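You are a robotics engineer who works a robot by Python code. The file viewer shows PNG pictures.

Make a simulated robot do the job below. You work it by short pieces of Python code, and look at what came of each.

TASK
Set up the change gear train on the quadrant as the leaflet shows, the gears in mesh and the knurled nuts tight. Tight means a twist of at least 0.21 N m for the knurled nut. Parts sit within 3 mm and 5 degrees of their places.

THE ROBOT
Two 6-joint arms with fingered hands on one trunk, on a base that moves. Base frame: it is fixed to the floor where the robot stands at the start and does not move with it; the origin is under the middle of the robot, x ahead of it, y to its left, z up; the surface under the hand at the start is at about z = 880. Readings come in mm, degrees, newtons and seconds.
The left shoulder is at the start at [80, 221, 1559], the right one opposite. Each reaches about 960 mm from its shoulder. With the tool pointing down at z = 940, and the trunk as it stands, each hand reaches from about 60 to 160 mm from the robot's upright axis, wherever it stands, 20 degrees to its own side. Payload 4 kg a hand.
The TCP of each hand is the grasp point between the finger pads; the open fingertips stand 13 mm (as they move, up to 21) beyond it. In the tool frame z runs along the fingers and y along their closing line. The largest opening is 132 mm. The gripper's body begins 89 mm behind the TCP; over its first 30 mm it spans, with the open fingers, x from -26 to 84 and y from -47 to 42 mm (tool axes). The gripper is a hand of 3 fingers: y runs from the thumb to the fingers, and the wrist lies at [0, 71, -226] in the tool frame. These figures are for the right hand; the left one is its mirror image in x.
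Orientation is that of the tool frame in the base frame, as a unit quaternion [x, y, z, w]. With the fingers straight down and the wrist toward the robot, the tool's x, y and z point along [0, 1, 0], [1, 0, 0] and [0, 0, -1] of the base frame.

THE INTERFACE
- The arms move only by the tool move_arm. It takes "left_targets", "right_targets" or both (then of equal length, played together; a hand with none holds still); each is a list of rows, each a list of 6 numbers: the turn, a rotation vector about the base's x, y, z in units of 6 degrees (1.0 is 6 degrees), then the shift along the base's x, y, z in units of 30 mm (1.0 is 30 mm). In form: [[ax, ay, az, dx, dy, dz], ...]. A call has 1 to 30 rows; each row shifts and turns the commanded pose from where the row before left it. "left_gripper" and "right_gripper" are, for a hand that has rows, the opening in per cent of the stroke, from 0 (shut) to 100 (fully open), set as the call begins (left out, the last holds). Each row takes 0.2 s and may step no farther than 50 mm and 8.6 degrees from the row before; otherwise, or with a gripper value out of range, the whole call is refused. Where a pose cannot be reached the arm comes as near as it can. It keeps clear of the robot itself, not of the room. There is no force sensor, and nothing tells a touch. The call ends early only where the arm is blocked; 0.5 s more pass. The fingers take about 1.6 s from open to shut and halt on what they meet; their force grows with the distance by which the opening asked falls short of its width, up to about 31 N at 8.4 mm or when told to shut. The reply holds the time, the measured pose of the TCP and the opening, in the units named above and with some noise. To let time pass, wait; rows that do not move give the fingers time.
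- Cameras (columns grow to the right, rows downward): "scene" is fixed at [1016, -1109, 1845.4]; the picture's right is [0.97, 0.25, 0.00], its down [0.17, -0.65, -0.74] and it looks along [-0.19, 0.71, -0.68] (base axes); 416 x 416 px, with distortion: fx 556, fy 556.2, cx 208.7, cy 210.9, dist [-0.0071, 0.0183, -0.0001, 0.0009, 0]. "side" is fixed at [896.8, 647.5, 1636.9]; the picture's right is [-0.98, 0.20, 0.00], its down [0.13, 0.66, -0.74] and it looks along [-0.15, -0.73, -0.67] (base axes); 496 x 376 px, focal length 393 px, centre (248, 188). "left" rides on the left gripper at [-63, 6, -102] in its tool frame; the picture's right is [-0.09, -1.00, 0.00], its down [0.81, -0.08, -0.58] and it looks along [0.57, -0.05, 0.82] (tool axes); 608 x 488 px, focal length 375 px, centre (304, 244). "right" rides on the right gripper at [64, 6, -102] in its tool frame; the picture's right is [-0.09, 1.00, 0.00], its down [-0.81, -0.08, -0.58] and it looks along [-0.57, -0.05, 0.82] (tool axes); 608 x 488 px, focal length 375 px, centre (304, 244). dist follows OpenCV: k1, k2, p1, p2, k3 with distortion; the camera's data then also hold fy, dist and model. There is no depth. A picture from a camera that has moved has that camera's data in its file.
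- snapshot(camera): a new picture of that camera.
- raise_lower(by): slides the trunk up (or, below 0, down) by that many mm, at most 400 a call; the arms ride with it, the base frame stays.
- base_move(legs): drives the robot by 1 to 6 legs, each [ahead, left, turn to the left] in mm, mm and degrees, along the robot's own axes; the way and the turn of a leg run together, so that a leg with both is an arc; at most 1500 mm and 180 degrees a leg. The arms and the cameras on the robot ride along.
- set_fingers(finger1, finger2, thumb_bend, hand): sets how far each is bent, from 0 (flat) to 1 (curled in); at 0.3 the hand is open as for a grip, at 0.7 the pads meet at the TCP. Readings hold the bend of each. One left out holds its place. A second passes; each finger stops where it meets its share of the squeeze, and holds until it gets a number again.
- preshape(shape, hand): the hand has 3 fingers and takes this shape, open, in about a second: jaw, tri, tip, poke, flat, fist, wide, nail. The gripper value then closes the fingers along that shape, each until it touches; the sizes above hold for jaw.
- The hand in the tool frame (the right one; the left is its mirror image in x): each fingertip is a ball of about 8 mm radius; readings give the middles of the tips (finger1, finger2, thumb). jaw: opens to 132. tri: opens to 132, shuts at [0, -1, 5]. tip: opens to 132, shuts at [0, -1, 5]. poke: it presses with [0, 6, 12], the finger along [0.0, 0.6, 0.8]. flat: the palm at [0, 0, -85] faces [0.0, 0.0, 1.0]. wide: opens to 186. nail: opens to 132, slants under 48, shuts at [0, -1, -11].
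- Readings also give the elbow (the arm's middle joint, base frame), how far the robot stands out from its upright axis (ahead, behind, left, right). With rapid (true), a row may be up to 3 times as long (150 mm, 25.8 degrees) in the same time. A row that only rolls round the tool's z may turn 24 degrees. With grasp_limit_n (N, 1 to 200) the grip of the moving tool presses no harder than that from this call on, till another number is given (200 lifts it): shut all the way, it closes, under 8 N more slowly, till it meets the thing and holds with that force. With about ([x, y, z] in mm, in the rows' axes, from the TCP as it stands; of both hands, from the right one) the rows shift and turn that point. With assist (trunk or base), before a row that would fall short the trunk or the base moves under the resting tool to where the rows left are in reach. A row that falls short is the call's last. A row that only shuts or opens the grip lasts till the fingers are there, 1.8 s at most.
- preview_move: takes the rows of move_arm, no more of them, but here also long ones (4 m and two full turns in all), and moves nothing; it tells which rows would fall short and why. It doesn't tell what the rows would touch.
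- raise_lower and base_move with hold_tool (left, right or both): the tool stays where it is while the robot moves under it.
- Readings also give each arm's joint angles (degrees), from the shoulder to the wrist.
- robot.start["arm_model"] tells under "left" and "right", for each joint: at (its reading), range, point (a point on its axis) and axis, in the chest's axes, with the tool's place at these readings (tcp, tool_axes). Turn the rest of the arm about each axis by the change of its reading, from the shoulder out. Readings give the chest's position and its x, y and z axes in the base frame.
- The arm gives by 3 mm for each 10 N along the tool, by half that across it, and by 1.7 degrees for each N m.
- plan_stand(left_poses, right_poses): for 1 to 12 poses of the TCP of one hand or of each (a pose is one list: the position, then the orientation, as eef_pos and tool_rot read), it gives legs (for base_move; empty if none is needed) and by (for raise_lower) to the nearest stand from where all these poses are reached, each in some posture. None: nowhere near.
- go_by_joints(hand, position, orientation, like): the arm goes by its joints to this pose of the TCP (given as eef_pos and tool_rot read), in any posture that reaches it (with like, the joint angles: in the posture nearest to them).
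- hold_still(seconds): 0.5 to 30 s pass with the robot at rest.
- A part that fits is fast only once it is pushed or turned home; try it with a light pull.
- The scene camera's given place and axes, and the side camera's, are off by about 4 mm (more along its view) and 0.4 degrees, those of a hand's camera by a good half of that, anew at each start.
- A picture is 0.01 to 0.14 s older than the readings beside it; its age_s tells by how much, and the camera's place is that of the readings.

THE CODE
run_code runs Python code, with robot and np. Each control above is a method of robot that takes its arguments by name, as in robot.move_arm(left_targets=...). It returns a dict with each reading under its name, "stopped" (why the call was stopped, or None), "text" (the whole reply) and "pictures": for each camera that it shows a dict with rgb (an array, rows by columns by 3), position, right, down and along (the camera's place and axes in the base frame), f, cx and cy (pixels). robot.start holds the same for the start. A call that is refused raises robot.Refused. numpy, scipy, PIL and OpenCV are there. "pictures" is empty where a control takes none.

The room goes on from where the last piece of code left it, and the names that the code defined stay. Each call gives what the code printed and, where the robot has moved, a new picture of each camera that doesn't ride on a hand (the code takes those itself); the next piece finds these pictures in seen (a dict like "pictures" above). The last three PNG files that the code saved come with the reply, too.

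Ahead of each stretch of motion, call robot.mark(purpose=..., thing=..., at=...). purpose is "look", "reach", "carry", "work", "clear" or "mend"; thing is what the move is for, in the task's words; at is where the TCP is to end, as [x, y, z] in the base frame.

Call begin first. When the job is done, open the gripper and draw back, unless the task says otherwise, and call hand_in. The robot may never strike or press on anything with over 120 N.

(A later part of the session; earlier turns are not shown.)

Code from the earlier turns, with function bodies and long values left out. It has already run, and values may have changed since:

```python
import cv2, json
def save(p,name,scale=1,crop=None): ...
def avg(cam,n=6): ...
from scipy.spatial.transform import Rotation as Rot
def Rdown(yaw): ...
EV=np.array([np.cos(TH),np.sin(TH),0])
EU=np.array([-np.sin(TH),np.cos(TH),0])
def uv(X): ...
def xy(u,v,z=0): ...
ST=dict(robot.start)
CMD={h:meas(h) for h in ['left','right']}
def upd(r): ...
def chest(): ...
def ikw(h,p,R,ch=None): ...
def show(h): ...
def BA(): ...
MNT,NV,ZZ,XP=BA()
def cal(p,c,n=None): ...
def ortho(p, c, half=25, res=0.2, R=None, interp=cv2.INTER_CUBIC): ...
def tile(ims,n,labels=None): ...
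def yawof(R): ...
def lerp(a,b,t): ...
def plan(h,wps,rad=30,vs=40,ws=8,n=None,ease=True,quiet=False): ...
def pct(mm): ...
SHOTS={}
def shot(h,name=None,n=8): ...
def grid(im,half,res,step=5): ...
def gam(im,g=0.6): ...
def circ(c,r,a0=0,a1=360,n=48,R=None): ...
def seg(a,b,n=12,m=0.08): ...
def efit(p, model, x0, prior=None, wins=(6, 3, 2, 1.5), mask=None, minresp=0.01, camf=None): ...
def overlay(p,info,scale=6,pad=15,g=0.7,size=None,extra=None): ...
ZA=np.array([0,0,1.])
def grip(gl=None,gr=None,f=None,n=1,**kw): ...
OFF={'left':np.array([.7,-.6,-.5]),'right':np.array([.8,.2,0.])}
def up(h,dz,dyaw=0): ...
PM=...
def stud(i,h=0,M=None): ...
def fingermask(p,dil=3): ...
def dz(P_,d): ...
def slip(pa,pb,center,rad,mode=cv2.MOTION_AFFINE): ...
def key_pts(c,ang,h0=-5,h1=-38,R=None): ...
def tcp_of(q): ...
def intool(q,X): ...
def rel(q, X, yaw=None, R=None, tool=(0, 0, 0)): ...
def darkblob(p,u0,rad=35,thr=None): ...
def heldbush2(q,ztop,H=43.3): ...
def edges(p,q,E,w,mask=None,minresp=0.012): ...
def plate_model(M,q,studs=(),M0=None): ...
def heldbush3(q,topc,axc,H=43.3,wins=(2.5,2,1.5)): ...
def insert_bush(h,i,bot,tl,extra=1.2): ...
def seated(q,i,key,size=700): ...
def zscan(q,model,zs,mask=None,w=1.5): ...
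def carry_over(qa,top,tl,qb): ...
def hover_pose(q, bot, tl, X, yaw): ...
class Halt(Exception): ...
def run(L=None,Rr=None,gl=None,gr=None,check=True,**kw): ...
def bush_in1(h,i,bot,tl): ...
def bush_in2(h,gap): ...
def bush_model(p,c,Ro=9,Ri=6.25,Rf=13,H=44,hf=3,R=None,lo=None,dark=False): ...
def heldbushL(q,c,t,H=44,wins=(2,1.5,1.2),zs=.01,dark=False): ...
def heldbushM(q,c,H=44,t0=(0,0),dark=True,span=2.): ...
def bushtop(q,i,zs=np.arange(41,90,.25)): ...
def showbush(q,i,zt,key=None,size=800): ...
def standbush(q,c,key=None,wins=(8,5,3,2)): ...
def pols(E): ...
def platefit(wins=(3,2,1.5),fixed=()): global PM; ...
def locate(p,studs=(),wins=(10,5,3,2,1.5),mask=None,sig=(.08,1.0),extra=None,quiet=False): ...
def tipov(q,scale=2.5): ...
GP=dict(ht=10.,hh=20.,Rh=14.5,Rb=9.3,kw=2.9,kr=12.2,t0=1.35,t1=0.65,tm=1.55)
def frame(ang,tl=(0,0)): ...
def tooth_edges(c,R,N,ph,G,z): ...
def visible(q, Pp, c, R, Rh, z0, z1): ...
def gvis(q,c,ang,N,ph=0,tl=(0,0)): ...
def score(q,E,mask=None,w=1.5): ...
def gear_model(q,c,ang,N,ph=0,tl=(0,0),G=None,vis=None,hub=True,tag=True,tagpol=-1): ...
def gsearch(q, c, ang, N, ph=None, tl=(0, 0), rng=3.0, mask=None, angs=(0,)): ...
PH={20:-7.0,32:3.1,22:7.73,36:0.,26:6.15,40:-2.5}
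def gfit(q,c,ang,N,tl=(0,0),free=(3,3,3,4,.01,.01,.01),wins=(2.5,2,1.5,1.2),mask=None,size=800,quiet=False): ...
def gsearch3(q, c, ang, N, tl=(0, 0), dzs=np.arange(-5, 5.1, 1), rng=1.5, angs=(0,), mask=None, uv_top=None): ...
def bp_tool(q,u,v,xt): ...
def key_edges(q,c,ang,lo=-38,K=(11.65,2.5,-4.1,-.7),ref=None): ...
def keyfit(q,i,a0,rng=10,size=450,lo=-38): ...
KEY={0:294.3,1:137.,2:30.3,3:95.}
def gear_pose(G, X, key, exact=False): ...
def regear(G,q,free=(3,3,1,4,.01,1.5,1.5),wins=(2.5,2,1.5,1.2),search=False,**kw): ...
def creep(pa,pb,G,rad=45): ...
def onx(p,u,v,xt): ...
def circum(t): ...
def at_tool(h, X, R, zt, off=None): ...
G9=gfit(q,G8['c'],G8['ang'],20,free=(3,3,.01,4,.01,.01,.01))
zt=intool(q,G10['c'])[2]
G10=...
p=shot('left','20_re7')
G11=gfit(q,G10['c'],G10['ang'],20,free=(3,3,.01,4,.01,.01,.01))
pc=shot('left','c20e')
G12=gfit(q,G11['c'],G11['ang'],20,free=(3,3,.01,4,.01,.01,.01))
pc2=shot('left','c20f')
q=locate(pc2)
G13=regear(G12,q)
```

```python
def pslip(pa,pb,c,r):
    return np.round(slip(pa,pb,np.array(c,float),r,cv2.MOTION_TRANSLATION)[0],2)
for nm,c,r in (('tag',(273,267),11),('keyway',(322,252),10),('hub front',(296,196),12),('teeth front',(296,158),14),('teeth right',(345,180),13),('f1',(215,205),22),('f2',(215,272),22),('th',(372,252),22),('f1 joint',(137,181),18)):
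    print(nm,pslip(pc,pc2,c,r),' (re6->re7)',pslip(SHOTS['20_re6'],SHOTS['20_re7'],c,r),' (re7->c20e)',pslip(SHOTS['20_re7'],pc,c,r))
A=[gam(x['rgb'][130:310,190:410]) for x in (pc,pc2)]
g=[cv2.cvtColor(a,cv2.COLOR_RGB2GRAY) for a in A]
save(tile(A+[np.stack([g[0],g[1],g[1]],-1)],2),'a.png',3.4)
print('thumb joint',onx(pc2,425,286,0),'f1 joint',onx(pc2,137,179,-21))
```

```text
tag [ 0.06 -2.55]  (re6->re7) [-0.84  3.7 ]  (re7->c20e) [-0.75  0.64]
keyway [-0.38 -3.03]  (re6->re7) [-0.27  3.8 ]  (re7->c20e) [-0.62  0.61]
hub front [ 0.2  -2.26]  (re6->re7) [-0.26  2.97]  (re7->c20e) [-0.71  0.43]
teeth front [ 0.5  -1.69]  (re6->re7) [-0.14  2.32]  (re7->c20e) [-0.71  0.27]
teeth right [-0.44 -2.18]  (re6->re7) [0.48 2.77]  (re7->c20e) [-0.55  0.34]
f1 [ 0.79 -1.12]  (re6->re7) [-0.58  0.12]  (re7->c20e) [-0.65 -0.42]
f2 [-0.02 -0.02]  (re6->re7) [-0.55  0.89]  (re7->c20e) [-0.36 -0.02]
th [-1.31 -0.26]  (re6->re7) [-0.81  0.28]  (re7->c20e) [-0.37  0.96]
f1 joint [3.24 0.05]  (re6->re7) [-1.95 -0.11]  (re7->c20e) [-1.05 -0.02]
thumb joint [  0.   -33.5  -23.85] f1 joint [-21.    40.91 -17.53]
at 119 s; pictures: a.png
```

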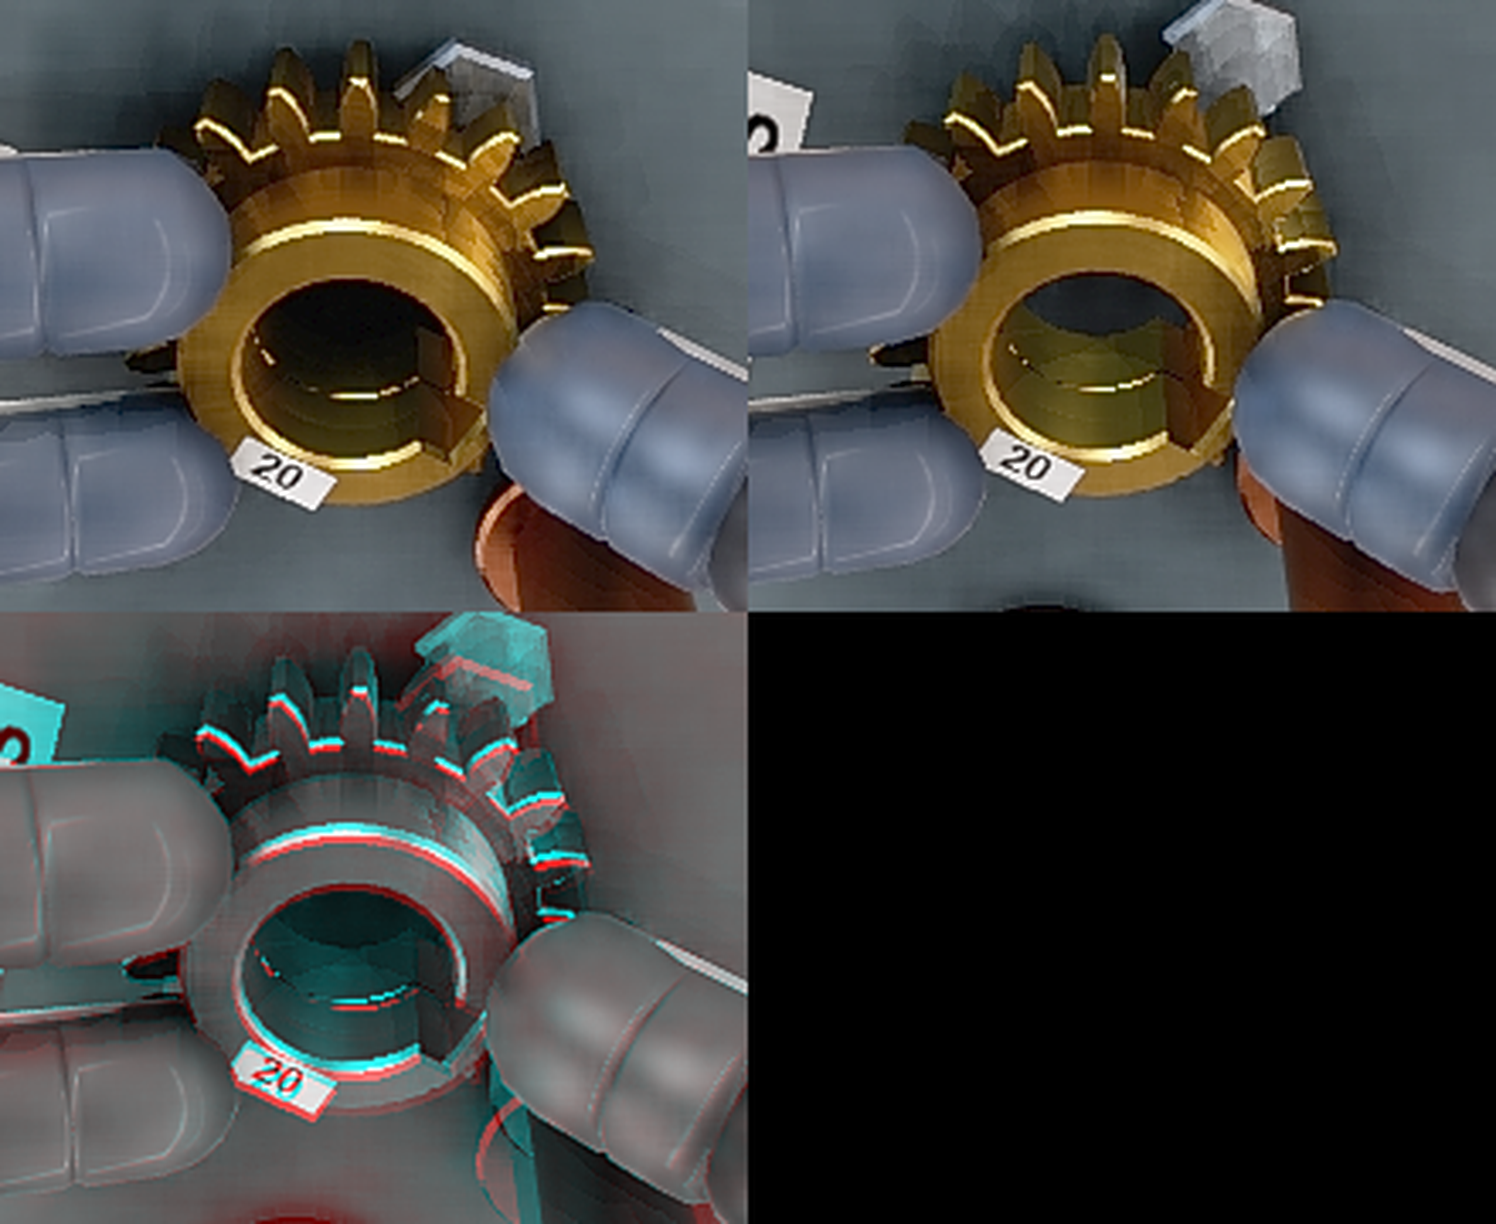

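```python
r=robot.hold_still(seconds=0.5); upd(r); show('left')
pc3=shot('left','c20g'); creep(pc2,pc3,G13)
for nm,c,r in (('tag',(273,265),11),('keyway',(322,249),10),('hub front',(296,194),12),('teeth front',(296,156),14),('teeth right',(345,178),13),('f1',(215,205),22),('f2',(215,272),22),('th',(372,252),22)):
    print(nm,pslip(pc2,pc3,c,r))
```

```text
t=119.6 left pos [ 669.5 -182.6  914. ] err [ 0.02  0.1  -1.36] roterr [-0.03  0.25  0.35] open 21.5
creep px (array([0.01, 0.03]), 0.9994247555732727, 0.998)
tag [-0.06 -0.01]
keyway [ 0.07 -0.12]
hub front [ 0.03 -0.01]
teeth front [ 0.01 -0.09]
teeth right [-0.13  0.06]
f1 [-0.01 -0.11]
f2 [-0.03  0.08]
th [-0.08  0.13]
at 120 s; pictures: scene, side
```

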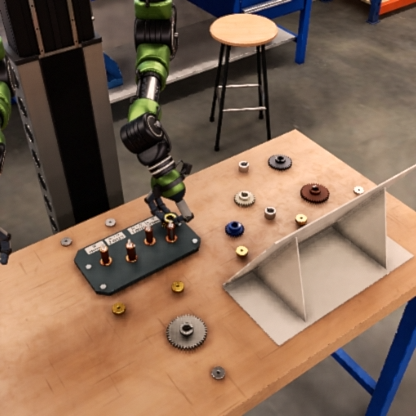

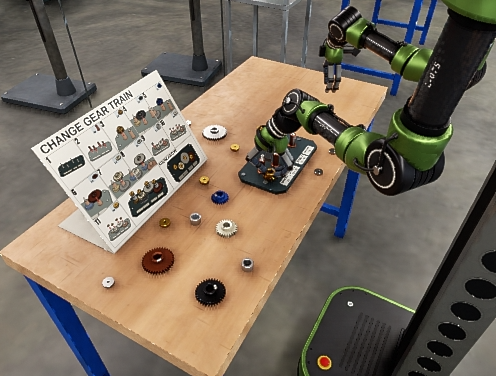

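```python
run([up('left',d) for d in (2,6,11,16,20,22)])
pc4=shot('left','c20h'); creep(pc3,pc4,G13)
for nm,c,r in (('tag',(273,265),11),('keyway',(322,249),10),('hub front',(296,194),12),('teeth front',(296,156),14),('teeth right',(345,178),13),('f1',(215,205),22),('f2',(215,272),22),('th',(372,252),22)):
    print(nm,pslip(pc3,pc4,c,r))
save(gam(pc4['rgb']),'b.png',1.6)
```

```text
t=121.2 left pos [ 670.8 -184.8  935.3] err [ 1.32 -2.1  -2.06] roterr [-0.03  0.25  0.35] open 20.5
creep px (array([ 1.91, -0.29]), 0.9847577810287476, 0.921)
tag [ 2.25 -0.69]
keyway [ 2.07 -1.26]
hub front [2.19 0.5 ]
teeth front [ 1.39 -0.39]
teeth right [ 1.51 -1.22]
f1 [1.77 0.28]
f2 [ 2.37 -0.63]
th [ 1.03 -0.7 ]
at 121 s; pictures: scene, side, b.png
```

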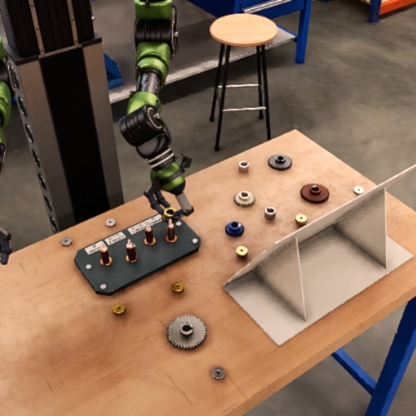

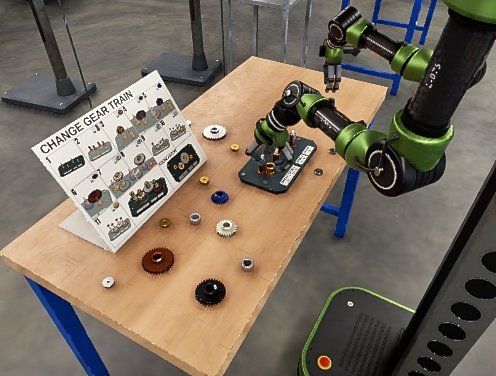

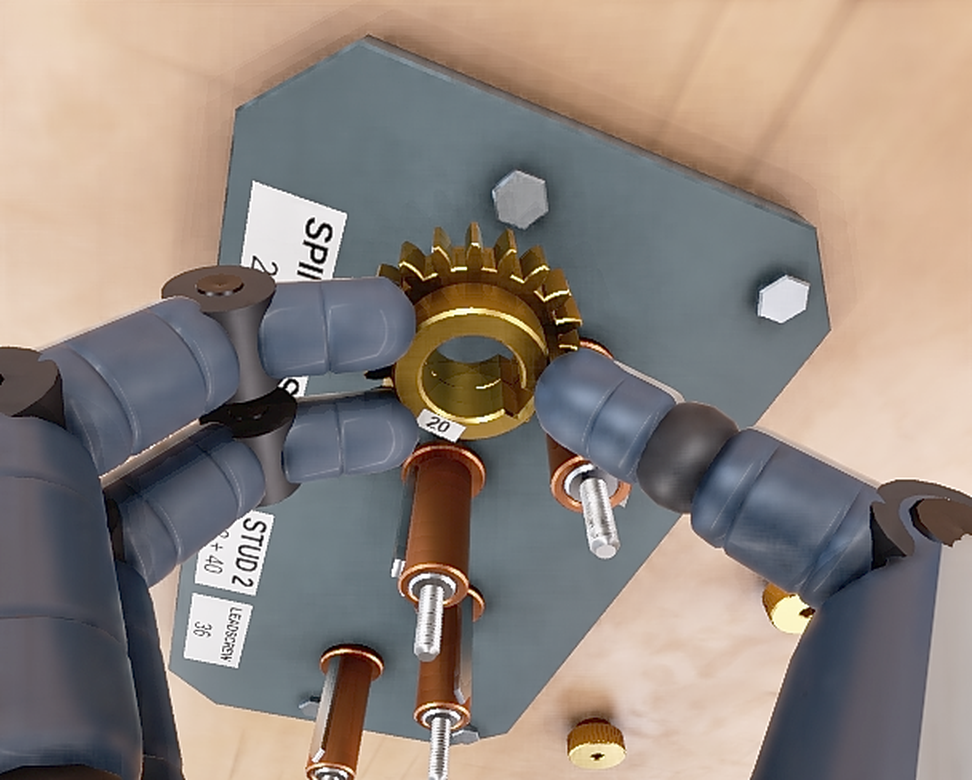

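```python
q=locate(pc4); G14=regear(G13,q)
OFF['left']=np.array([1.8,-1.2,-1.5])
hov=gear_pose(G14,stud(0,48.),KEY[0]); print(hov[0],yawof(hov[1]),hov[1][:,2])
c0=CMD['left']; h0=G14['c'][2]-PM['z']; print('h now',h0)
def wp(t,h):
    a=lerp(c0,hov,t); return (np.r_[a[0][:2],hov[0][2]+h-48],a[1])
s=plan('left',[wp(.15,50),wp(.33,68),wp(1,68),hov],rad=6,vs=13,ws=4)
for x in s: print(np.round(x[0]-hov[0],1))
assert np.abs(G14['tl']).max()<5
run(s)
p=shot('left','20_h2'); creep(pc4,p,G14); q=locate(p); G15=regear(G14,q,search=True)
print('off',G15['c']-stud(0,48))
save(G15['im'],'a.png'); save(gam(p['rgb']),'b.png',1.6)
```

```text
locate [-0.05  0.07  0.02  0.44 -0.81 -0.09] inliers 175 of 177 rms 0.19 sd [0.13 0.11 0.12] tcp-cmd [ 1.67 -2.5  -1.74]
gear 20 c [ 669.59 -181.38  924.97] key -51.8 ph -7.0 tilt [2.79 2.55] frac 0.61 rms 0.24 in tool [-2.8   3.02 10.65]
[ 682.76 -223.18  954.98] 141.86820169075997 [ 0.03 -0.06 -1.  ]
h now 30.363356559334875
left rows 10 min margin 36.9 max joint step 3.1
[-12.7  38.8 -12.3]
[-11.6  35.5  -1.5]
[-10.4  31.6   9. ]
[-8.6 26.3 18.6]
[-5.3 16.1 20. ]
[-1.9  5.8 20. ]
[ 0.   0.  12.7]
[0.  0.  5.3]
[0.  0.  1.4]
[0. 0. 0.]
t=123.6 left pos [ 684.6 -223.7  954.5] err [ 1.84 -0.52 -0.48] roterr [0.1  0.04 0.13] open 0.0
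creep px (array([-33.39,  10.03]), 0.8996526002883911, 0.293)
locate [-0.07  0.03 -0.04  1.15  0.33 -0.65] inliers 137 of 137 rms 0.18 sd [0.16 0.16 0.1 ] tcp-cmd [ 1.41 -1.82 -0.14]
gear 20 c [ 683.84 -219.74  946.11] key -61.5 ph -7.0 tilt [-0.31  0.39] frac 0.04 rms 0.08 in tool [-4.15  4.04  8.4 ]
off [-0.42  1.19  3.51]
at 124 s; pictures: scene, side, a.png, b.png
```

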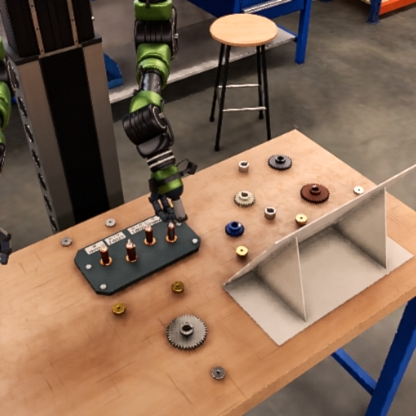

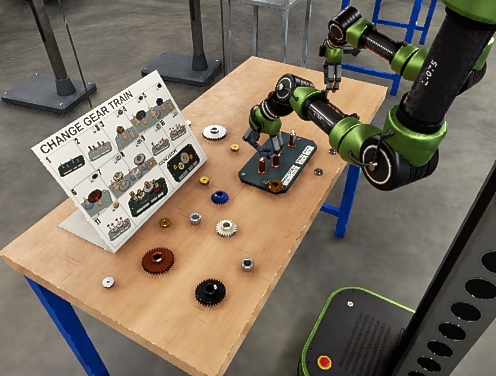

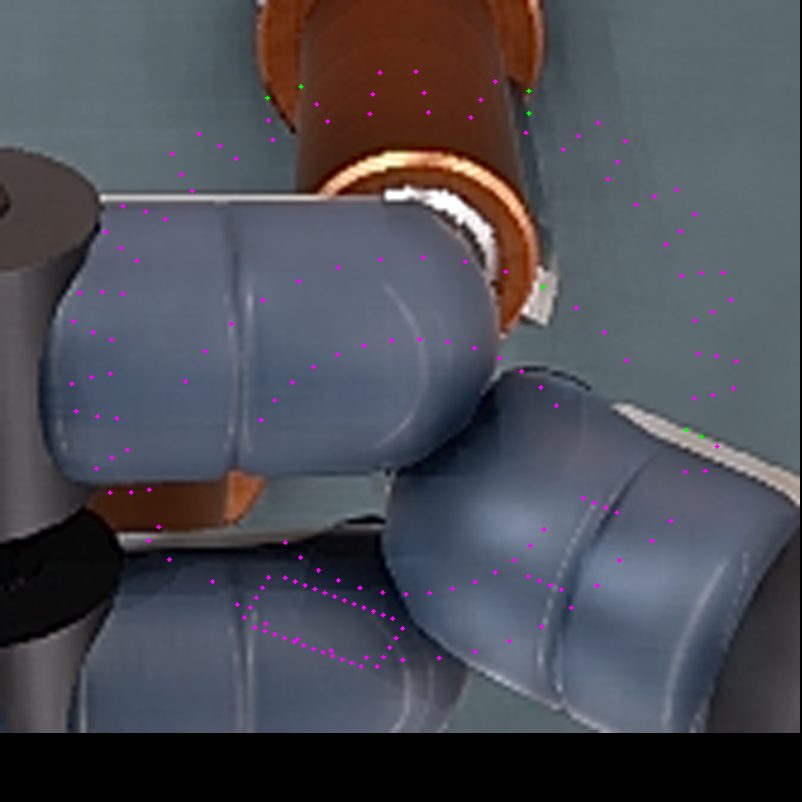

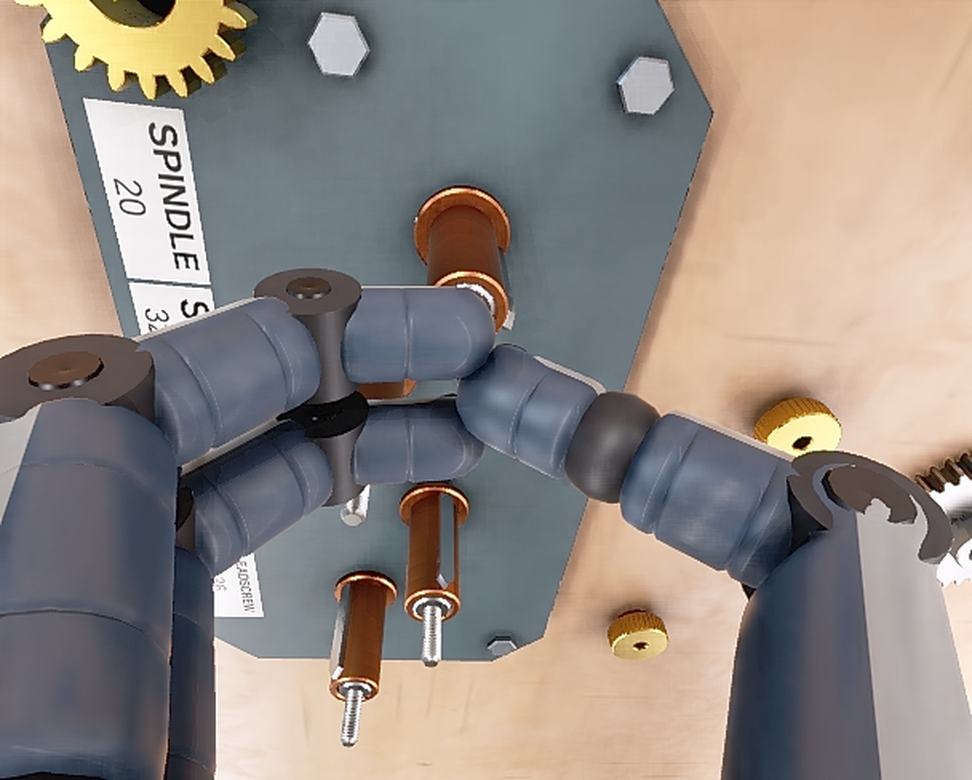

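```python
print(MNT.keys()); print(PM)
ps=avg('side',12); pz=avg('scene',12)
qs=cal(ps,'side'); qz=cal(pz,'scene')
c=np.array([660,-165,PM['z']+10])
save(np.concatenate([grid(gam(ortho(qs,c,80,.25)),80,.25,20),grid(gam(ortho(q,c,80,.25)),80,.25,20)],1),'a.png')
save(gam(ps['rgb']),'b.png',8,crop=(225,130,335,215))
```

```text
dict_keys(['scene', 'side', 'left', 'right'])
{'yaw': np.float64(0.057116262592135224), 'z': np.float64(894.6022639372318), 'lu0': np.float64(270.6081708531271), 'lu1': np.float64(223.20102259882046), 'lu2': np.float64(161.01106163428435), 'lu3': np.float64(108.28414445875033), 'lw': np.float64(45.89956280569704), 'lv0': np.float64(575.4519394973786), 'lv1': np.float64(597.3858553957882), 'u0': np.float64(49.96499570000646), 'u1': np.float64(329.4303535809954), 'v0': np.float64(569.5470658418744), 'v1': np.float64(725.9589932623157), 'ch': np.float64(21.93597031166052), 'zo': np.float64(-1.1239961419452542), 's0u': np.float64(270.57855649119364), 's0v': np.float64(666.2649647337624), 's1u': np.float64(223.26836431346413), 's1v': np.float64(644.1006368148935), 's2u': np.float64(161.05270295762963), 's2v': np.float64(666.7834431240746), 's3u': np.float64(108.28574074904724), 's3v': np.float64(642.1470939137505), 'hs': np.float64(44.56741168408697), 'ht': np.float64(62.33883947755728), 'rs': np.float64(5.898591731430563), 'rt': np.float64(2.9223136638191853)}
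at 124 s; pictures: a.png, b.png
```

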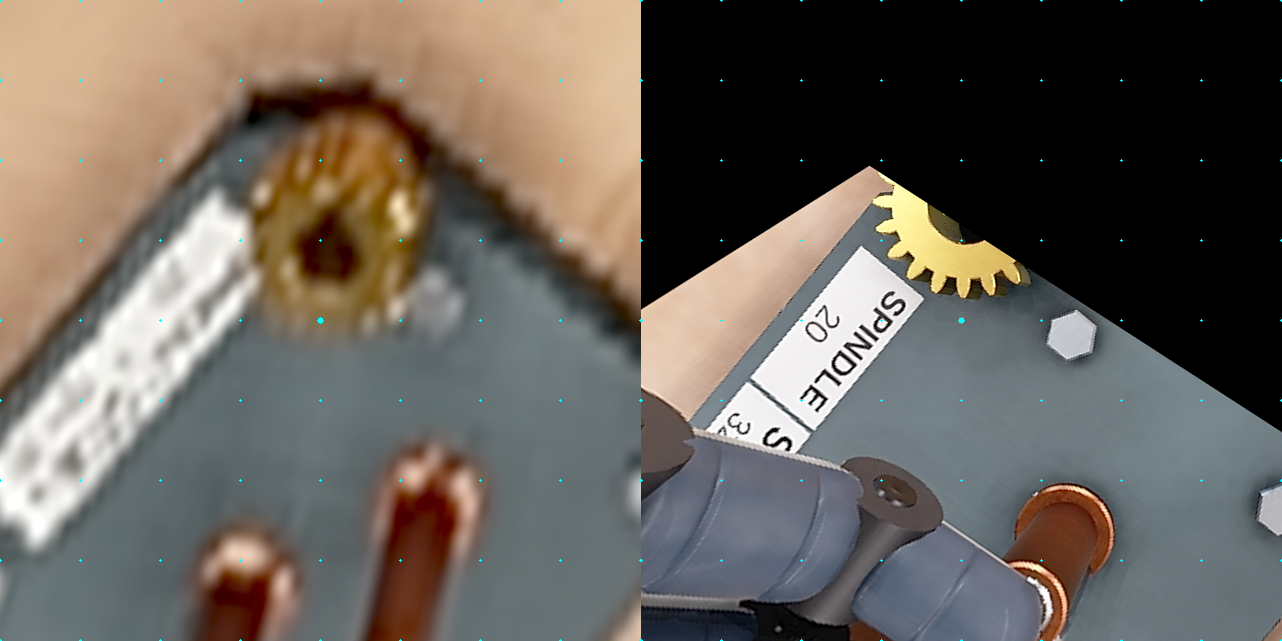

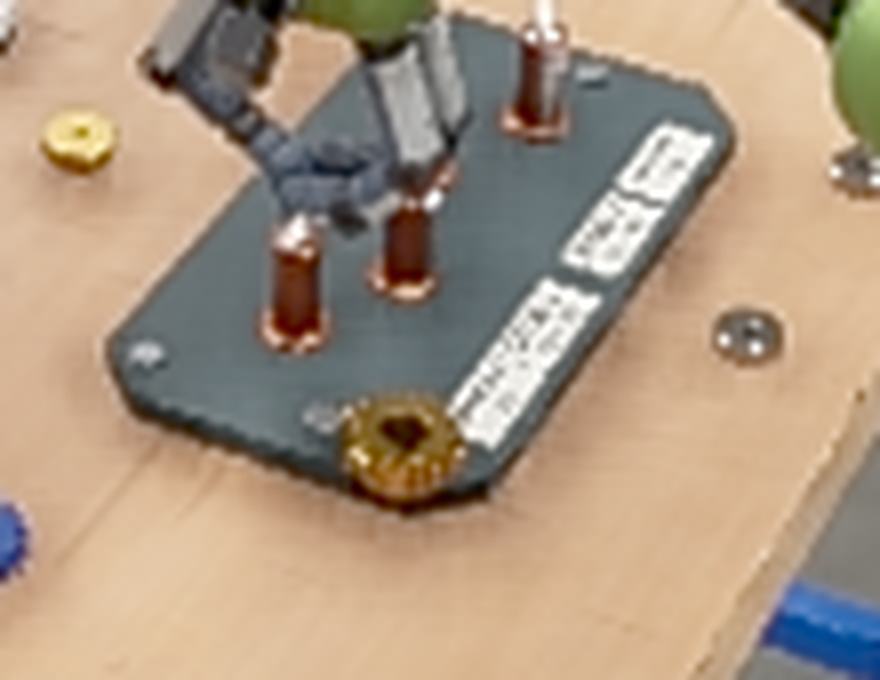

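```python
robot.mark(purpose='mend',thing='20-tooth gear',at=[666.,-150.,990.])
a=up('left',22); b=(np.array([664.,-152.,992.]),Rdown(150))
s=plan('left',[a,b],rad=12,vs=22,ws=6)
run(s,gl=pct(46))
p=shot('left','20_up'); q=locate(p)
save(gam(p['rgb']),'b.png',1.6); save(grid(gam(ortho(q,np.array([662,-137,913.6]),32,.08)),32,.08,5),'a.png')
```

```text
left rows 7 min margin 36.8 max joint step 4.1
t=125.5 left pos [ 665.  -152.1  991.2] err [ 1.  -0.1 -0.8] roterr [-0.2  -0.11  0.  ] open 45.2
locate [-0.05 -0.02 -0.06  0.89 -0.43  0.62] inliers 243 of 243 rms 0.17 sd [0.2  0.15 0.18] tcp-cmd [ 1.43 -0.32 -1.29]
at 126 s; pictures: scene, side, b.png, a.png
```

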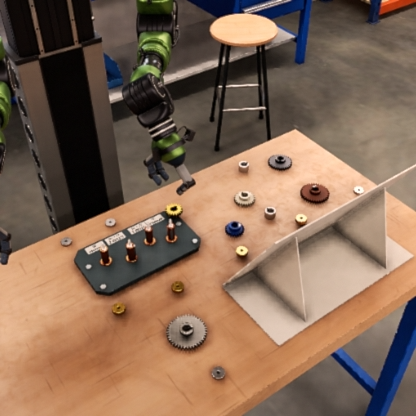

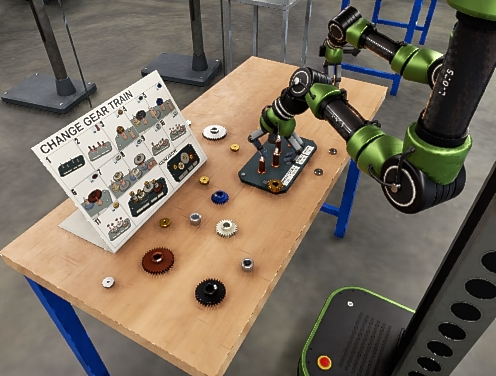

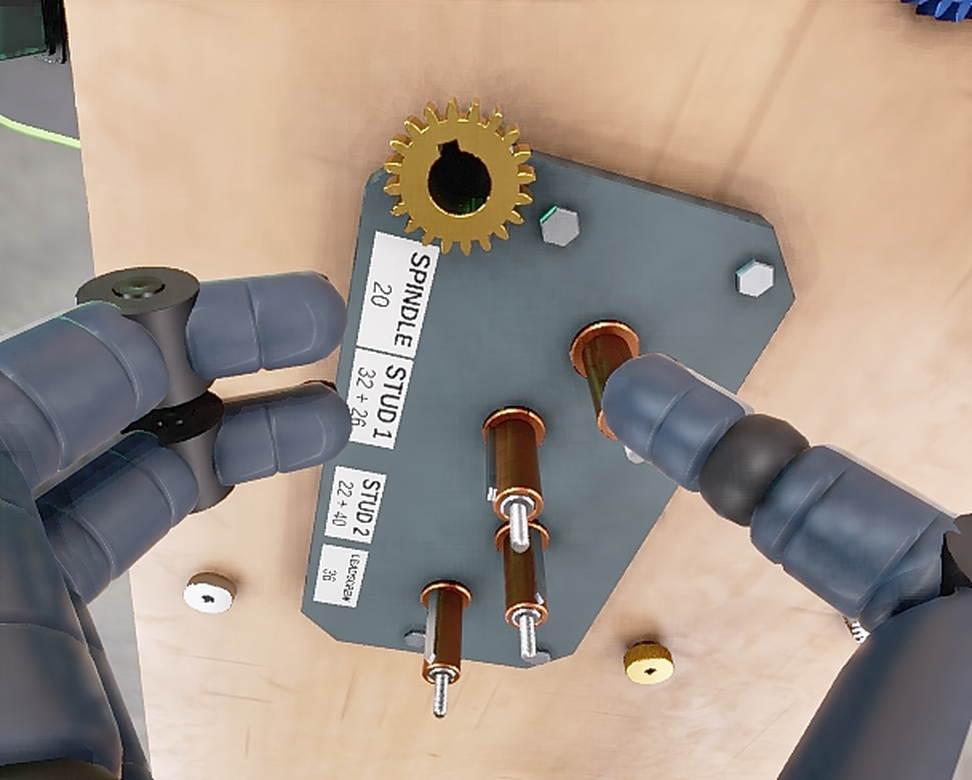

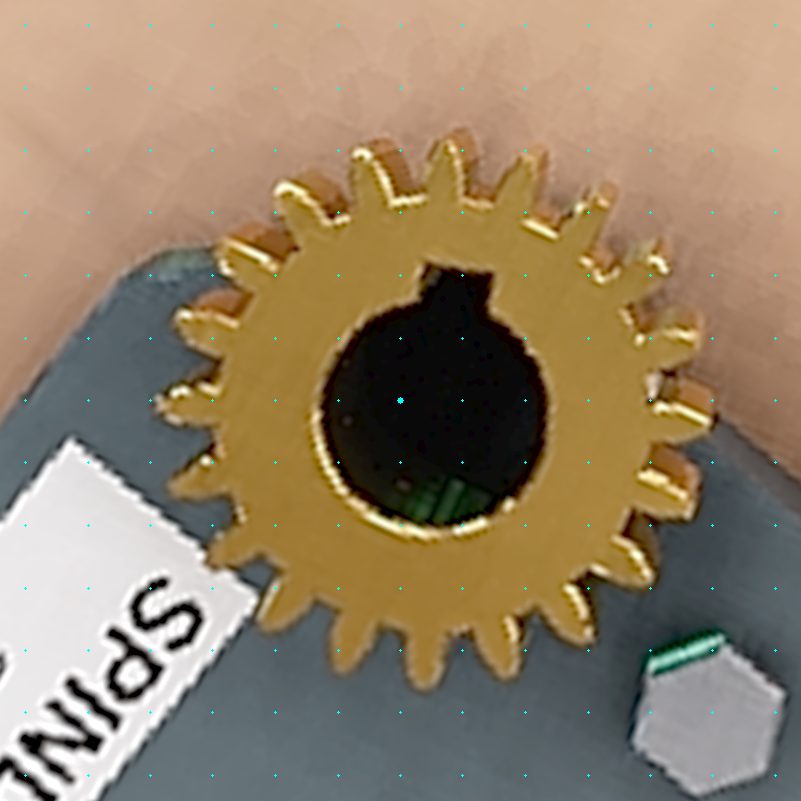

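```python
def back_model(q,c,R,N=20):
    # gear seen from its flat side: c centre of the flat face, R[:,2] its outward normal, R[:,0] the keyway
    Pp,T=tooth_edges(c,R,N,-PH[N],GP,-.25); E=[(Pp,T,0)]
    p_,t_=circ(c-R[:,2]*.4,9.5,30,330,30,R); E.append((p_,t_,0))
    for s in (1,-1): E.append(seg(c+R@[9.9,s*GP['kw'],-.2],c+R@[GP['kr'],s*GP['kw'],-.2],4,0)+(0,))
    E.append(seg(c+R@[GP['kr'],-3,-.2],c+R@[GP['kr'],3,-.2],4,.1)+(0,))
    return E
def bfit(q,c,R,free=(3,3,1,.01,.01,4),wins=(3,2,1.5,1.2),size=800):
    Rf=lambda x:R@Rot.from_rotvec(np.radians(x[3:6])).as_matrix()
    x,inf=efit(q,lambda x:back_model(q,c+R@x[:3],Rf(x)),np.zeros(6),prior=np.array(free,float),wins=wins,mask=fingermask(q,3))
    c2=c+R@x[:3]; R2=Rf(x); print('back fit c',c2,'d',x,'frac',round(inf['frac'],2),'in tool',intool(q,c2))
    return dict(c=c2,R=R2,q=q,im=overlay(q,inf,size=size,pad=14))
B0=bfit(q,np.array([664.6,-138.0,913.6]),frame(80),free=(3,3,.01,.01,.01,4)); save(B0['im'],'a.png'); key1=np.degrees(np.arctan2(B0['R'][1,0],B0['R'][0,0])); print(key1)
def other(R1,beta):
    y=Rot.from_rotvec(-R1[:,2]*np.radians(beta)).as_matrix()@R1[:,1]; z=-R1[:,2]; return np.stack([np.cross(y,z),y,z],1)
rng=np.random.default_rng(0); res=[]
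ang=lambda A,B: np.degrees(Rot.from_matrix(A@B.T).magnitude())
ch=chest()
for beta,y1,y2 in ((102,150,123),):
  for Rr_ in Rot.random(60000,random_state=1).as_matrix():
    if Rr_[2,2]>.45 or Rr_[2,2]<-.6 or Rr_[:,2]@EU>-.3: continue
    R2=other(Rr_,beta)
    for k in range(3):
        M=xy(rng.uniform(130,380),rng.uniform(520,760),rng.uniform(1040,1250))
        q1,m1=ikw('left',M,Rr_,ch)
        if m1<10: continue
        q2,m2=ikw('right',M,R2,ch)
        if m2<10: continue
        res.append((ang(Rr_,Rdown(y1))+ang(R2,Rdown(y2))+ang(R2,CMD['right'][1])*.5+(M[2]-1040)*.15,beta,M,Rr_,q1,q2,m1,m2))
res.sort(key=lambda r:r[0]); print(len(res))
UVm=np.stack([np.r_[EU[:2],0],np.r_[EV[:2],0],ZA])
for r in res[:12]: print(round(r[0]),np.round(uv(r[2])),round(r[2][2]),'z1',np.round(UVm@r[3][:,2],2),'y1',np.round(UVm@r[3][:,1],2),np.round(r[4]),np.round(r[5]),round(r[6]),round(r[7]))
print(ikw('left',np.array([664.6,-138,912]),Rdown(150)),ikw('right',stud(0,20),Rdown(123)))
```

```text
back fit c [ 664.67 -138.16  913.6 ] d [-0.15 -0.1  -0.   -0.   -0.    0.79] frac 0.79 in tool [-11.88   7.74  77.12]
80.7862406265247
3942
220 [211. 641.] 1045 z1 [-0.69  0.57  0.44] y1 [-0.7  -0.68 -0.23] [ -39.    8.    0.   31. -150.  -86.   76.] [  -4.   19.    0.   71.   21. -103. -126.] 14 12
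220 [268. 562.] 1046 z1 [-0.6   0.73  0.33] y1 [-0.76 -0.4  -0.51] [ -51.   -9.    0.   53. -138.  -96.   43.] [ -10.   11.    0.   77.   34.  -99. -141.] 19 16
221 [213. 589.] 1048 z1 [-0.75  0.59  0.3 ] y1 [-0.66 -0.63 -0.41] [ -45.   -7.    0.   54. -149.  -79.   56.] [  -1.   11.    0.   78.   32. -102. -134.] 15 13
222 [374. 589.] 1059 z1 [-0.55  0.75  0.36] y1 [-0.83 -0.44 -0.33] [ -23.  -18.    0.   64. -152.  -79.   66.] [ -24.   23.    0.   64.   28.  -98. -125.] 12 17
223 [268. 547.] 1087 z1 [-0.69  0.58  0.43] y1 [-0.71 -0.45 -0.54] [ -43.  -13.    0.   60. -153.  -92.   53.] [ -10.    2.    0.   99.   31.  -99. -131.] 11 16
223 [180. 557.] 1069 z1 [-0.75  0.57  0.34] y1 [-0.64 -0.48 -0.61] [ -53.   -4.    0.   51. -149.  -91.   42.] [   5.    3.    0.   91.   37. -102. -145.] 15 13
223 [142. 675.] 1063 z1 [-0.67  0.65  0.36] y1 [-0.74 -0.63 -0.25] [ -47.   13.    0.   33. -140.  -81.   61.] [   4.   29.    0.   55.   21. -105. -139.] 16 10
224 [249. 679.] 1045 z1 [-0.61  0.75  0.25] y1 [-0.69 -0.35 -0.63] [ -34.    4.    0.   40. -154.  -88.   43.] [  -5.   38.    0.   31.   40.  -88. -162.] 10 10
224 [233. 633.] 1064 z1 [-0.7   0.64  0.31] y1 [-0.71 -0.64 -0.29] [ -39.   -7.    0.   60. -147.  -70.   60.] [  -5.   21.    0.   67.   28. -105. -129.] 17 10
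225 [315. 539.] 1041 z1 [-0.66  0.75  0.09] y1 [-0.67 -0.52 -0.53] [ -45.  -26.    0.   75. -141.  -75.   36.] [ -14.   13.    0.   66.   45.  -96. -138.] 23 19
226 [288. 604.] 1088 z1 [-0.61  0.71  0.36] y1 [-0.77 -0.42 -0.49] [ -37.  -13.    0.   65. -148.  -82.   49.] [ -12.   17.    0.   77.   33. -102. -135.] 16 13
227 [371. 529.] 1044 z1 [-0.84  0.52  0.16] y1 [-0.55 -0.77 -0.33] [ 15. -27.   0.  76. 147. -67. 107.] [ -20.    5.    0.   80.   41.  -90. -109.] 17 25
(array([ -33.32,   -7.04,    0.  ,   91.1 ,  -32.26,  -57.82, -124.35]), np.float64(47.64611924060438)) (array([ -35.23,    7.68,    0.  ,   75.03,  -35.18,  -60.21, -117.41]), np.float64(54.5866752681643))
at 126 s; pictures: a.png
```

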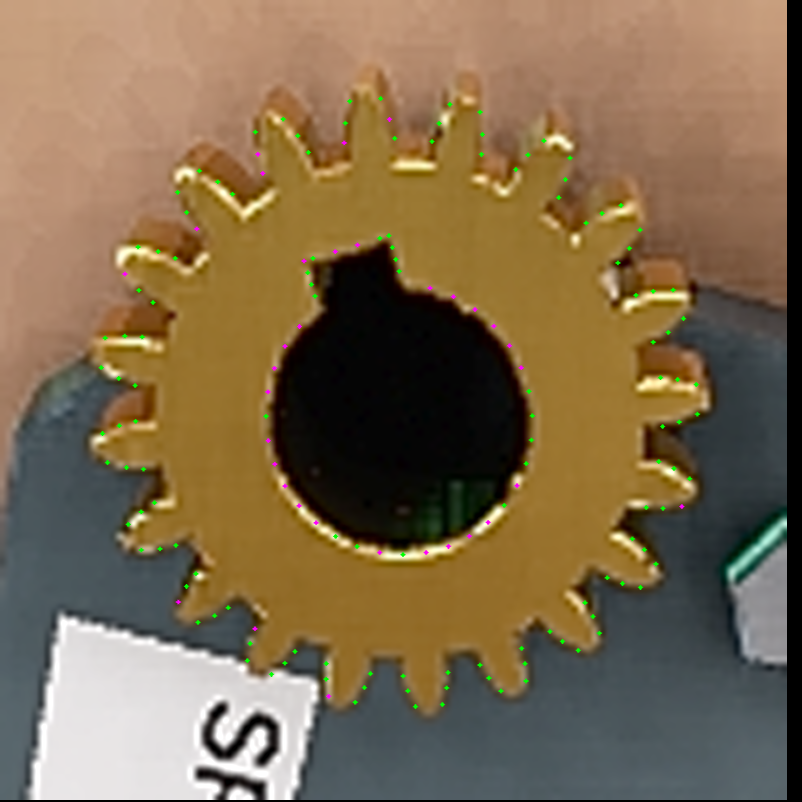

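```python
def jpath(h,a,b,n=14):
    Q=[];m=99
    for t in np.linspace(0,1,n):
        qq,mm=ikw(h,*lerp(a,b,t),ch)
        if qq is None: return 1e4,-99,99
        Q.append(qq); m=min(m,mm)
    d=np.abs(np.diff(Q,axis=0)); return d.sum(),m,d.max()
pickL=(np.array([664.6,-138,985.]),Rdown(150)); placeR=(stud(0,100),Rdown(123))
out=[]
for r in res:
    if min(r[6],r[7])<14: continue
    M,R1=r[2],r[3]; R2=other(R1,102)
    W1=M+R1@[0,71,-226]; W2=M+R2@[0,71,-226]
    if min(W1[2],W2[2])<1010: continue
    a=jpath('left',pickL,(M,R1)); 
    if a[1]<12 or a[2]>30: continue
    b=jpath('right',(M,R2),placeR); c=jpath('right',CMD['right'],(M-R2[:,2]*60,R2))
    if min(b[1],c[1])<10 or max(b[2],c[2])>30: continue
    out.append((2*a[0]+b[0]+c[0],a,b,c,r))
out.sort(key=lambda x:x[0]); print(len(out))
for o in out[:14]:
    r=o[4]; print(round(o[0]),np.round(o[1]),np.round(o[2]),np.round(o[3]),np.round(uv(r[2])),round(r[2][2]),'z1',np.round(UVm@r[3][:,2],2),'y1',np.round(UVm@r[3][:,1],2),np.round(r[4]),np.round(r[5]))
```

```text
0
at 126 s; pictures: none, as the robot has not moved
```

```python
rng=np.random.default_rng(1); res2=[]
cfg={'LR':('left','right',150,123),'RL':('right','left',145,130)}
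RS=Rot.random(50000,random_state=2).as_matrix()
for nm,(h1,h2,y1,y2) in cfg.items():
  qa=ikw(h1,np.array([664.6,-138,985.]),Rdown(y1),ch); qb=ikw(h2,stud(0,100),Rdown(y2),ch); print(nm,qa,qb)
  sg=-1 if nm=='LR' else 1
  for R1 in RS:
    if abs(R1[2,2])>.8 or sg*(R1[:,2]@EU)<0.1: continue
    R2=other(R1,102)
    for k in range(2):
        M=xy(rng.uniform(100,450),rng.uniform(480,800),rng.uniform(1030,1350))
        if min((M+R1@[0,71,-226])[2],(M+R2@[0,71,-226])[2])<1010: continue
        q1,m1=ikw(h1,M,R1,ch)
        if m1<10: continue
        q2,m2=ikw(h2,M,R2,ch)
        if m2<10: continue
        res2.append((np.abs(q1-qa[0]).sum()+np.abs(q2-qb[0]).sum(),nm,M,R1,q1,q2,m1,m2))
for nm in cfg:
    rr=sorted([r for r in res2 if r[1]==nm],key=lambda r:r[0]); print(nm,len(rr))
    for r in rr[:8]: print(round(r[0]),np.round(uv(r[2])),round(r[2][2]),'z1',np.round(UVm@r[3][:,2],2),'y1',np.round(UVm@r[3][:,1],2),np.round(r[4]),np.round(r[5]),round(r[6]),round(r[7]))
```

```text
LR (array([ -33.33,   -8.21,    0.  ,  104.48,  -29.09,  -68.34, -131.32]), np.float64(40.675387079253994)) (array([ -35.24,    6.21,    0.  ,   90.3 ,  -31.77,  -71.75, -125.72]), np.float64(43.24932527719838))
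RL (array([ -44.21,   -0.1 ,    0.  ,   96.08,  -25.9 ,  -65.04, -137.66]), np.float64(34.337444864485064)) (array([ -30.87,    2.72,    0.  ,   94.49,  -16.2 ,  -60.5 , -154.54]), np.float64(17.458725042300586))
LR 2106
360 [300. 634.] 1234 z1 [-0.67  0.11 -0.73] y1 [-0.01 -0.99 -0.15] [  -8.   -7.    0.  135.   24.  -70. -153.] [  -7.    9.    0.   70.   96.  -95. -101.] 12 20
363 [254. 614.] 1147 z1 [-0.74 -0.06 -0.67] y1 [ 0.05 -1.    0.04] [ -12.   -9.    0.  121.   30.  -62. -152.] [   1.    4.    0.   63.   90.  -98. -101.] 20 17
366 [232. 521.] 1186 z1 [-0.59 -0.21 -0.78] y1 [ 0.22 -0.97  0.09] [ -24.  -12.    0.  135.   20.  -78. -147.] [   2.  -17.    0.   84.  103.  -92. -100.] 12 23
366 [179. 589.] 1175 z1 [-0.68 -0.15 -0.72] y1 [ 0.32 -0.94 -0.11] [ -24.   -5.    0.  121.   30.  -63. -160.] [  13.   -6.    0.   76.   95.  -96. -107.] 12 19
368 [232. 668.] 1320 z1 [-0.69  0.21 -0.69] y1 [ 0.17 -0.88 -0.44] [ -16.    3.    0.  135.   26.  -66. -161.] [   3.   11.    0.   83.   96.  -94. -104.] 11 21
372 [175. 591.] 1193 z1 [-0.69 -0.26 -0.68] y1 [ 0.29 -0.95  0.08] [ -23.    1.    0.  120.   30.  -73. -149.] [ 15.  -9.   0.  85.  92. -98. -90.] 23 17
373 [262. 634.] 1134 z1 [-0.74  0.03 -0.67] y1 [-0.07 -1.    0.03] [ -12.  -10.    0.  119.   25.  -57. -147.] [  -1.   15.    0.   46.   86. -102. -109.] 25 13
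377 [131. 664.] 1288 z1 [-0.72 -0.16 -0.67] y1 [ 0.3  -0.95 -0.1 ] [ -24.   15.    0.  116.   29.  -74. -148.] [  18.    3.    0.   90.   93. -100.  -84.] 24 15
RL 2108
366 [244. 591.] 1155 z1 [0.69 0.04 0.72] y1 [-0.72  0.02  0.69] [   2.   -0.    0.   67.   95.  -94. -111.] [ -16.  -12.    0.  125.   30.  -60. -160.] 21 12
369 [140. 543.] 1161 z1 [0.62 0.29 0.73] y1 [-0.73 -0.13  0.67] [  24.  -14.    0.   81.   94. -100. -104.] [ -32.   -3.    0.  119.   29.  -67. -156.] 15 16
370 [210. 565.] 1207 z1 [ 0.73 -0.16  0.66] y1 [-0.68 -0.08  0.73] [   8.   -2.    0.   81.   89. -104. -110.] [ -28.  -20.    0.  135.   15.  -45. -148.] 11 12
370 [174. 665.] 1175 z1 [0.62 0.21 0.75] y1 [-0.76 -0.08  0.65] [  10.    5.    0.   63.   99.  -93. -106.] [ -21.    9.    0.  108.   31.  -70. -161.] 22 11
371 [179. 617.] 1204 z1 [0.85 0.2  0.48] y1 [-0.49 -0.01  0.87] [ 16.  -6.   0.  93.  79. -98. -89.] [ -16.   -3.    0.  115.   50.  -59. -162.] 17 10
374 [171. 672.] 1306 z1 [ 0.58 -0.19  0.79] y1 [-0.81 -0.11  0.57] [   8.   14.    0.   72.  103. -104. -104.] [ -30.   10.    0.  129.    5.  -73. -149.] 11 18
374 [219. 645.] 1179 z1 [0.9  0.31 0.32] y1 [-0.39  0.21  0.9 ] [ 10.  -5.   0.  95.  70. -95. -73.] [  -7.    2.    0.  102.   62.  -66. -162.] 20 10
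374 [213. 612.] 1168 z1 [0.84 0.25 0.48] y1 [-0.53  0.18  0.83] [ 11.  -6.   0.  87.  79. -96. -84.] [ -11.   -4.    0.  112.   48.  -65. -156.] 19 16
at 126 s; pictures: none, as the robot has not moved
```

```python
def evalho(x,verbose=False):
    M=xy(*x[:3]); R1=Rot.from_rotvec(x[3:6]).as_matrix(); R2=other(R1,102)
    a=jpath('left',pickL,(M,R1),10); b=jpath('right',(M-R2[:,2]*50,R2),placeR,10); c=jpath('right',CMD['right'],(M-R2[:,2]*50,R2),10)
    m2=ikw('right',M,R2,ch)[1]; m1=ikw('left',M-R1[:,2]*50,R1,ch)[1]
    wz=(M-R2[:,2]*50+R2@[0,71,-226])[2]
    if verbose: print(np.round(x[:3]),'z1',np.round(UVm@R1[:,2],2),'y1',np.round(UVm@R1[:,1],2),np.round(a),np.round(b),np.round(c),round(m1),round(m2),'wrist z',round(wz),np.round(ikw('left',M,R1,ch)[0]),np.round(ikw('right',M,R2,ch)[0]))
    return a[0]+b[0]+c[0]+30*max(0,16-min(a[1],b[1],c[1],m1,m2))+3*max(0,1060-wz)+.3*x[2]
rr=sorted([r for r in res2 if r[1]=='LR'],key=lambda r:r[0])[:250]
X=[np.r_[uv(r[2])[:2],r[2][2],Rot.from_matrix(r[3]).as_rotvec()] for r in rr]
sc=[evalho(x) for x in X]; o=np.argsort(sc)[:3]
from scipy.optimize import minimize
best=[]
for i in o:
    S=np.array([40,40,40,.15,.15,.15]); f=lambda y:evalho(X[i]+y*S)
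    s_=minimize(f,np.zeros(6),method='Nelder-Mead',options=dict(maxfev=350,initial_simplex=np.r_[np.zeros((1,6)),np.eye(6)])); x=X[i]+s_.x*S; print(round(s_.fun)); evalho(x,True); best.append((s_.fun,x))
```

```text
1274
[ 193.  691. 1191.] z1 [-0.73 -0.14 -0.66] y1 [ 0.27 -0.96 -0.09] [152.   9.   8.] [280.  17.  17.] [284.   9.  15.] 9 22 wrist z 1060 [ -15.    8.    0.  107.   38.  -64. -163.] [   9.    9.    0.   65.   91.  -93. -102.]
1270
[ 230.  714. 1161.] z1 [-0.81 -0.13 -0.57] y1 [ 0.15 -0.99  0.  ] [168.  10.   9.] [276.  18.  16.] [285.  10.  15.] 10 22 wrist z 1060 [  -9.    7.    0.  101.   45.  -61. -162.] [  5.  16.   0.  55.  84. -93. -99.]
1285
[ 182.  677. 1163.] z1 [-0.81  0.04 -0.58] y1 [ 0.11 -0.97 -0.21] [157.  10.   9.] [285.  11.  16.] [272.   9.  13.] 9 14 wrist z 1060 [ -19.   -2.    0.  110.   37.  -45. -162.] [  11.   15.    0.   56.   81. -101. -112.]
at 126 s; pictures: none, as the robot has not moved
```

```python
xh=best[1][1].copy(); xh[2]+=15; evalho(xh,True)
Mh=xy(*xh[:3]); R1h=Rot.from_rotvec(xh[3:6]).as_matrix(); R2h=other(R1h,102)
print('right cam z',(Mh-R2h[:,2]*50+R2h@[84,6,-110])[2],'left cam',Mh+R1h@[-84,6,-110])
r=robot.preshape(shape='jaw',hand='left'); upd(r)
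OFF['left']=np.array([1.8,-.5,-1.8])
P1=at_tool('left',B0['c'],Rdown(150),-1.2)
robot.mark(purpose='mend',thing='20-tooth gear',at=[float(x) for x in P1[0]])
s=plan('left',[dz(P1,40),P1],rad=15,vs=18,ws=6)
run(s,gl=pct(56))
p=shot('left','20_b1'); q=locate(p); B1=bfit(q,B0['c'],B0['R'],free=(3,3,.01,.01,.01,4)); print(ST['left_fingertips'])
save(B1['im'],'a.png'); save(gam(p['rgb']),'b.png',1.6)
```

```text
[ 230.  714. 1176.] z1 [-0.81 -0.13 -0.57] y1 [ 0.15 -0.99  0.  ] [164.  12.   9.] [276.  17.  16.] [285.   8.  15.] 11 21 wrist z 1075 [  -9.    8.    0.  103.   44.  -63. -160.] [  5.  14.   0.  60.  84. -94. -96.]
right cam z 1103.7241149721517 left cam [ 794.75 -186.75 1169.56]
left rows 7 min margin 41.4 max joint step 3.1
t=128.5 left pos [ 664.3 -139.9  911.7] err [ 1.01 -0.15 -2.5 ] roterr [0.   0.   0.16] open 53.8
locate [ 0.04  0.04 -0.05  1.58 -0.88  0.87] inliers 208 of 212 rms 0.17 sd [0.14 0.1  0.14] tcp-cmd [ 1.45 -1.62 -1.62]
back fit c [ 664.59 -138.3   913.6 ] d [-0.15  0.06 -0.   -0.   -0.   -0.07] frac 0.73 in tool [-2.59  1.66 -1.02]
[[-12.1, 35.2, 4.5], [12.6, 35.9, 5.2], [0.7, -35.7, 4.4]]
at 129 s; pictures: scene, side, a.png, b.png
```

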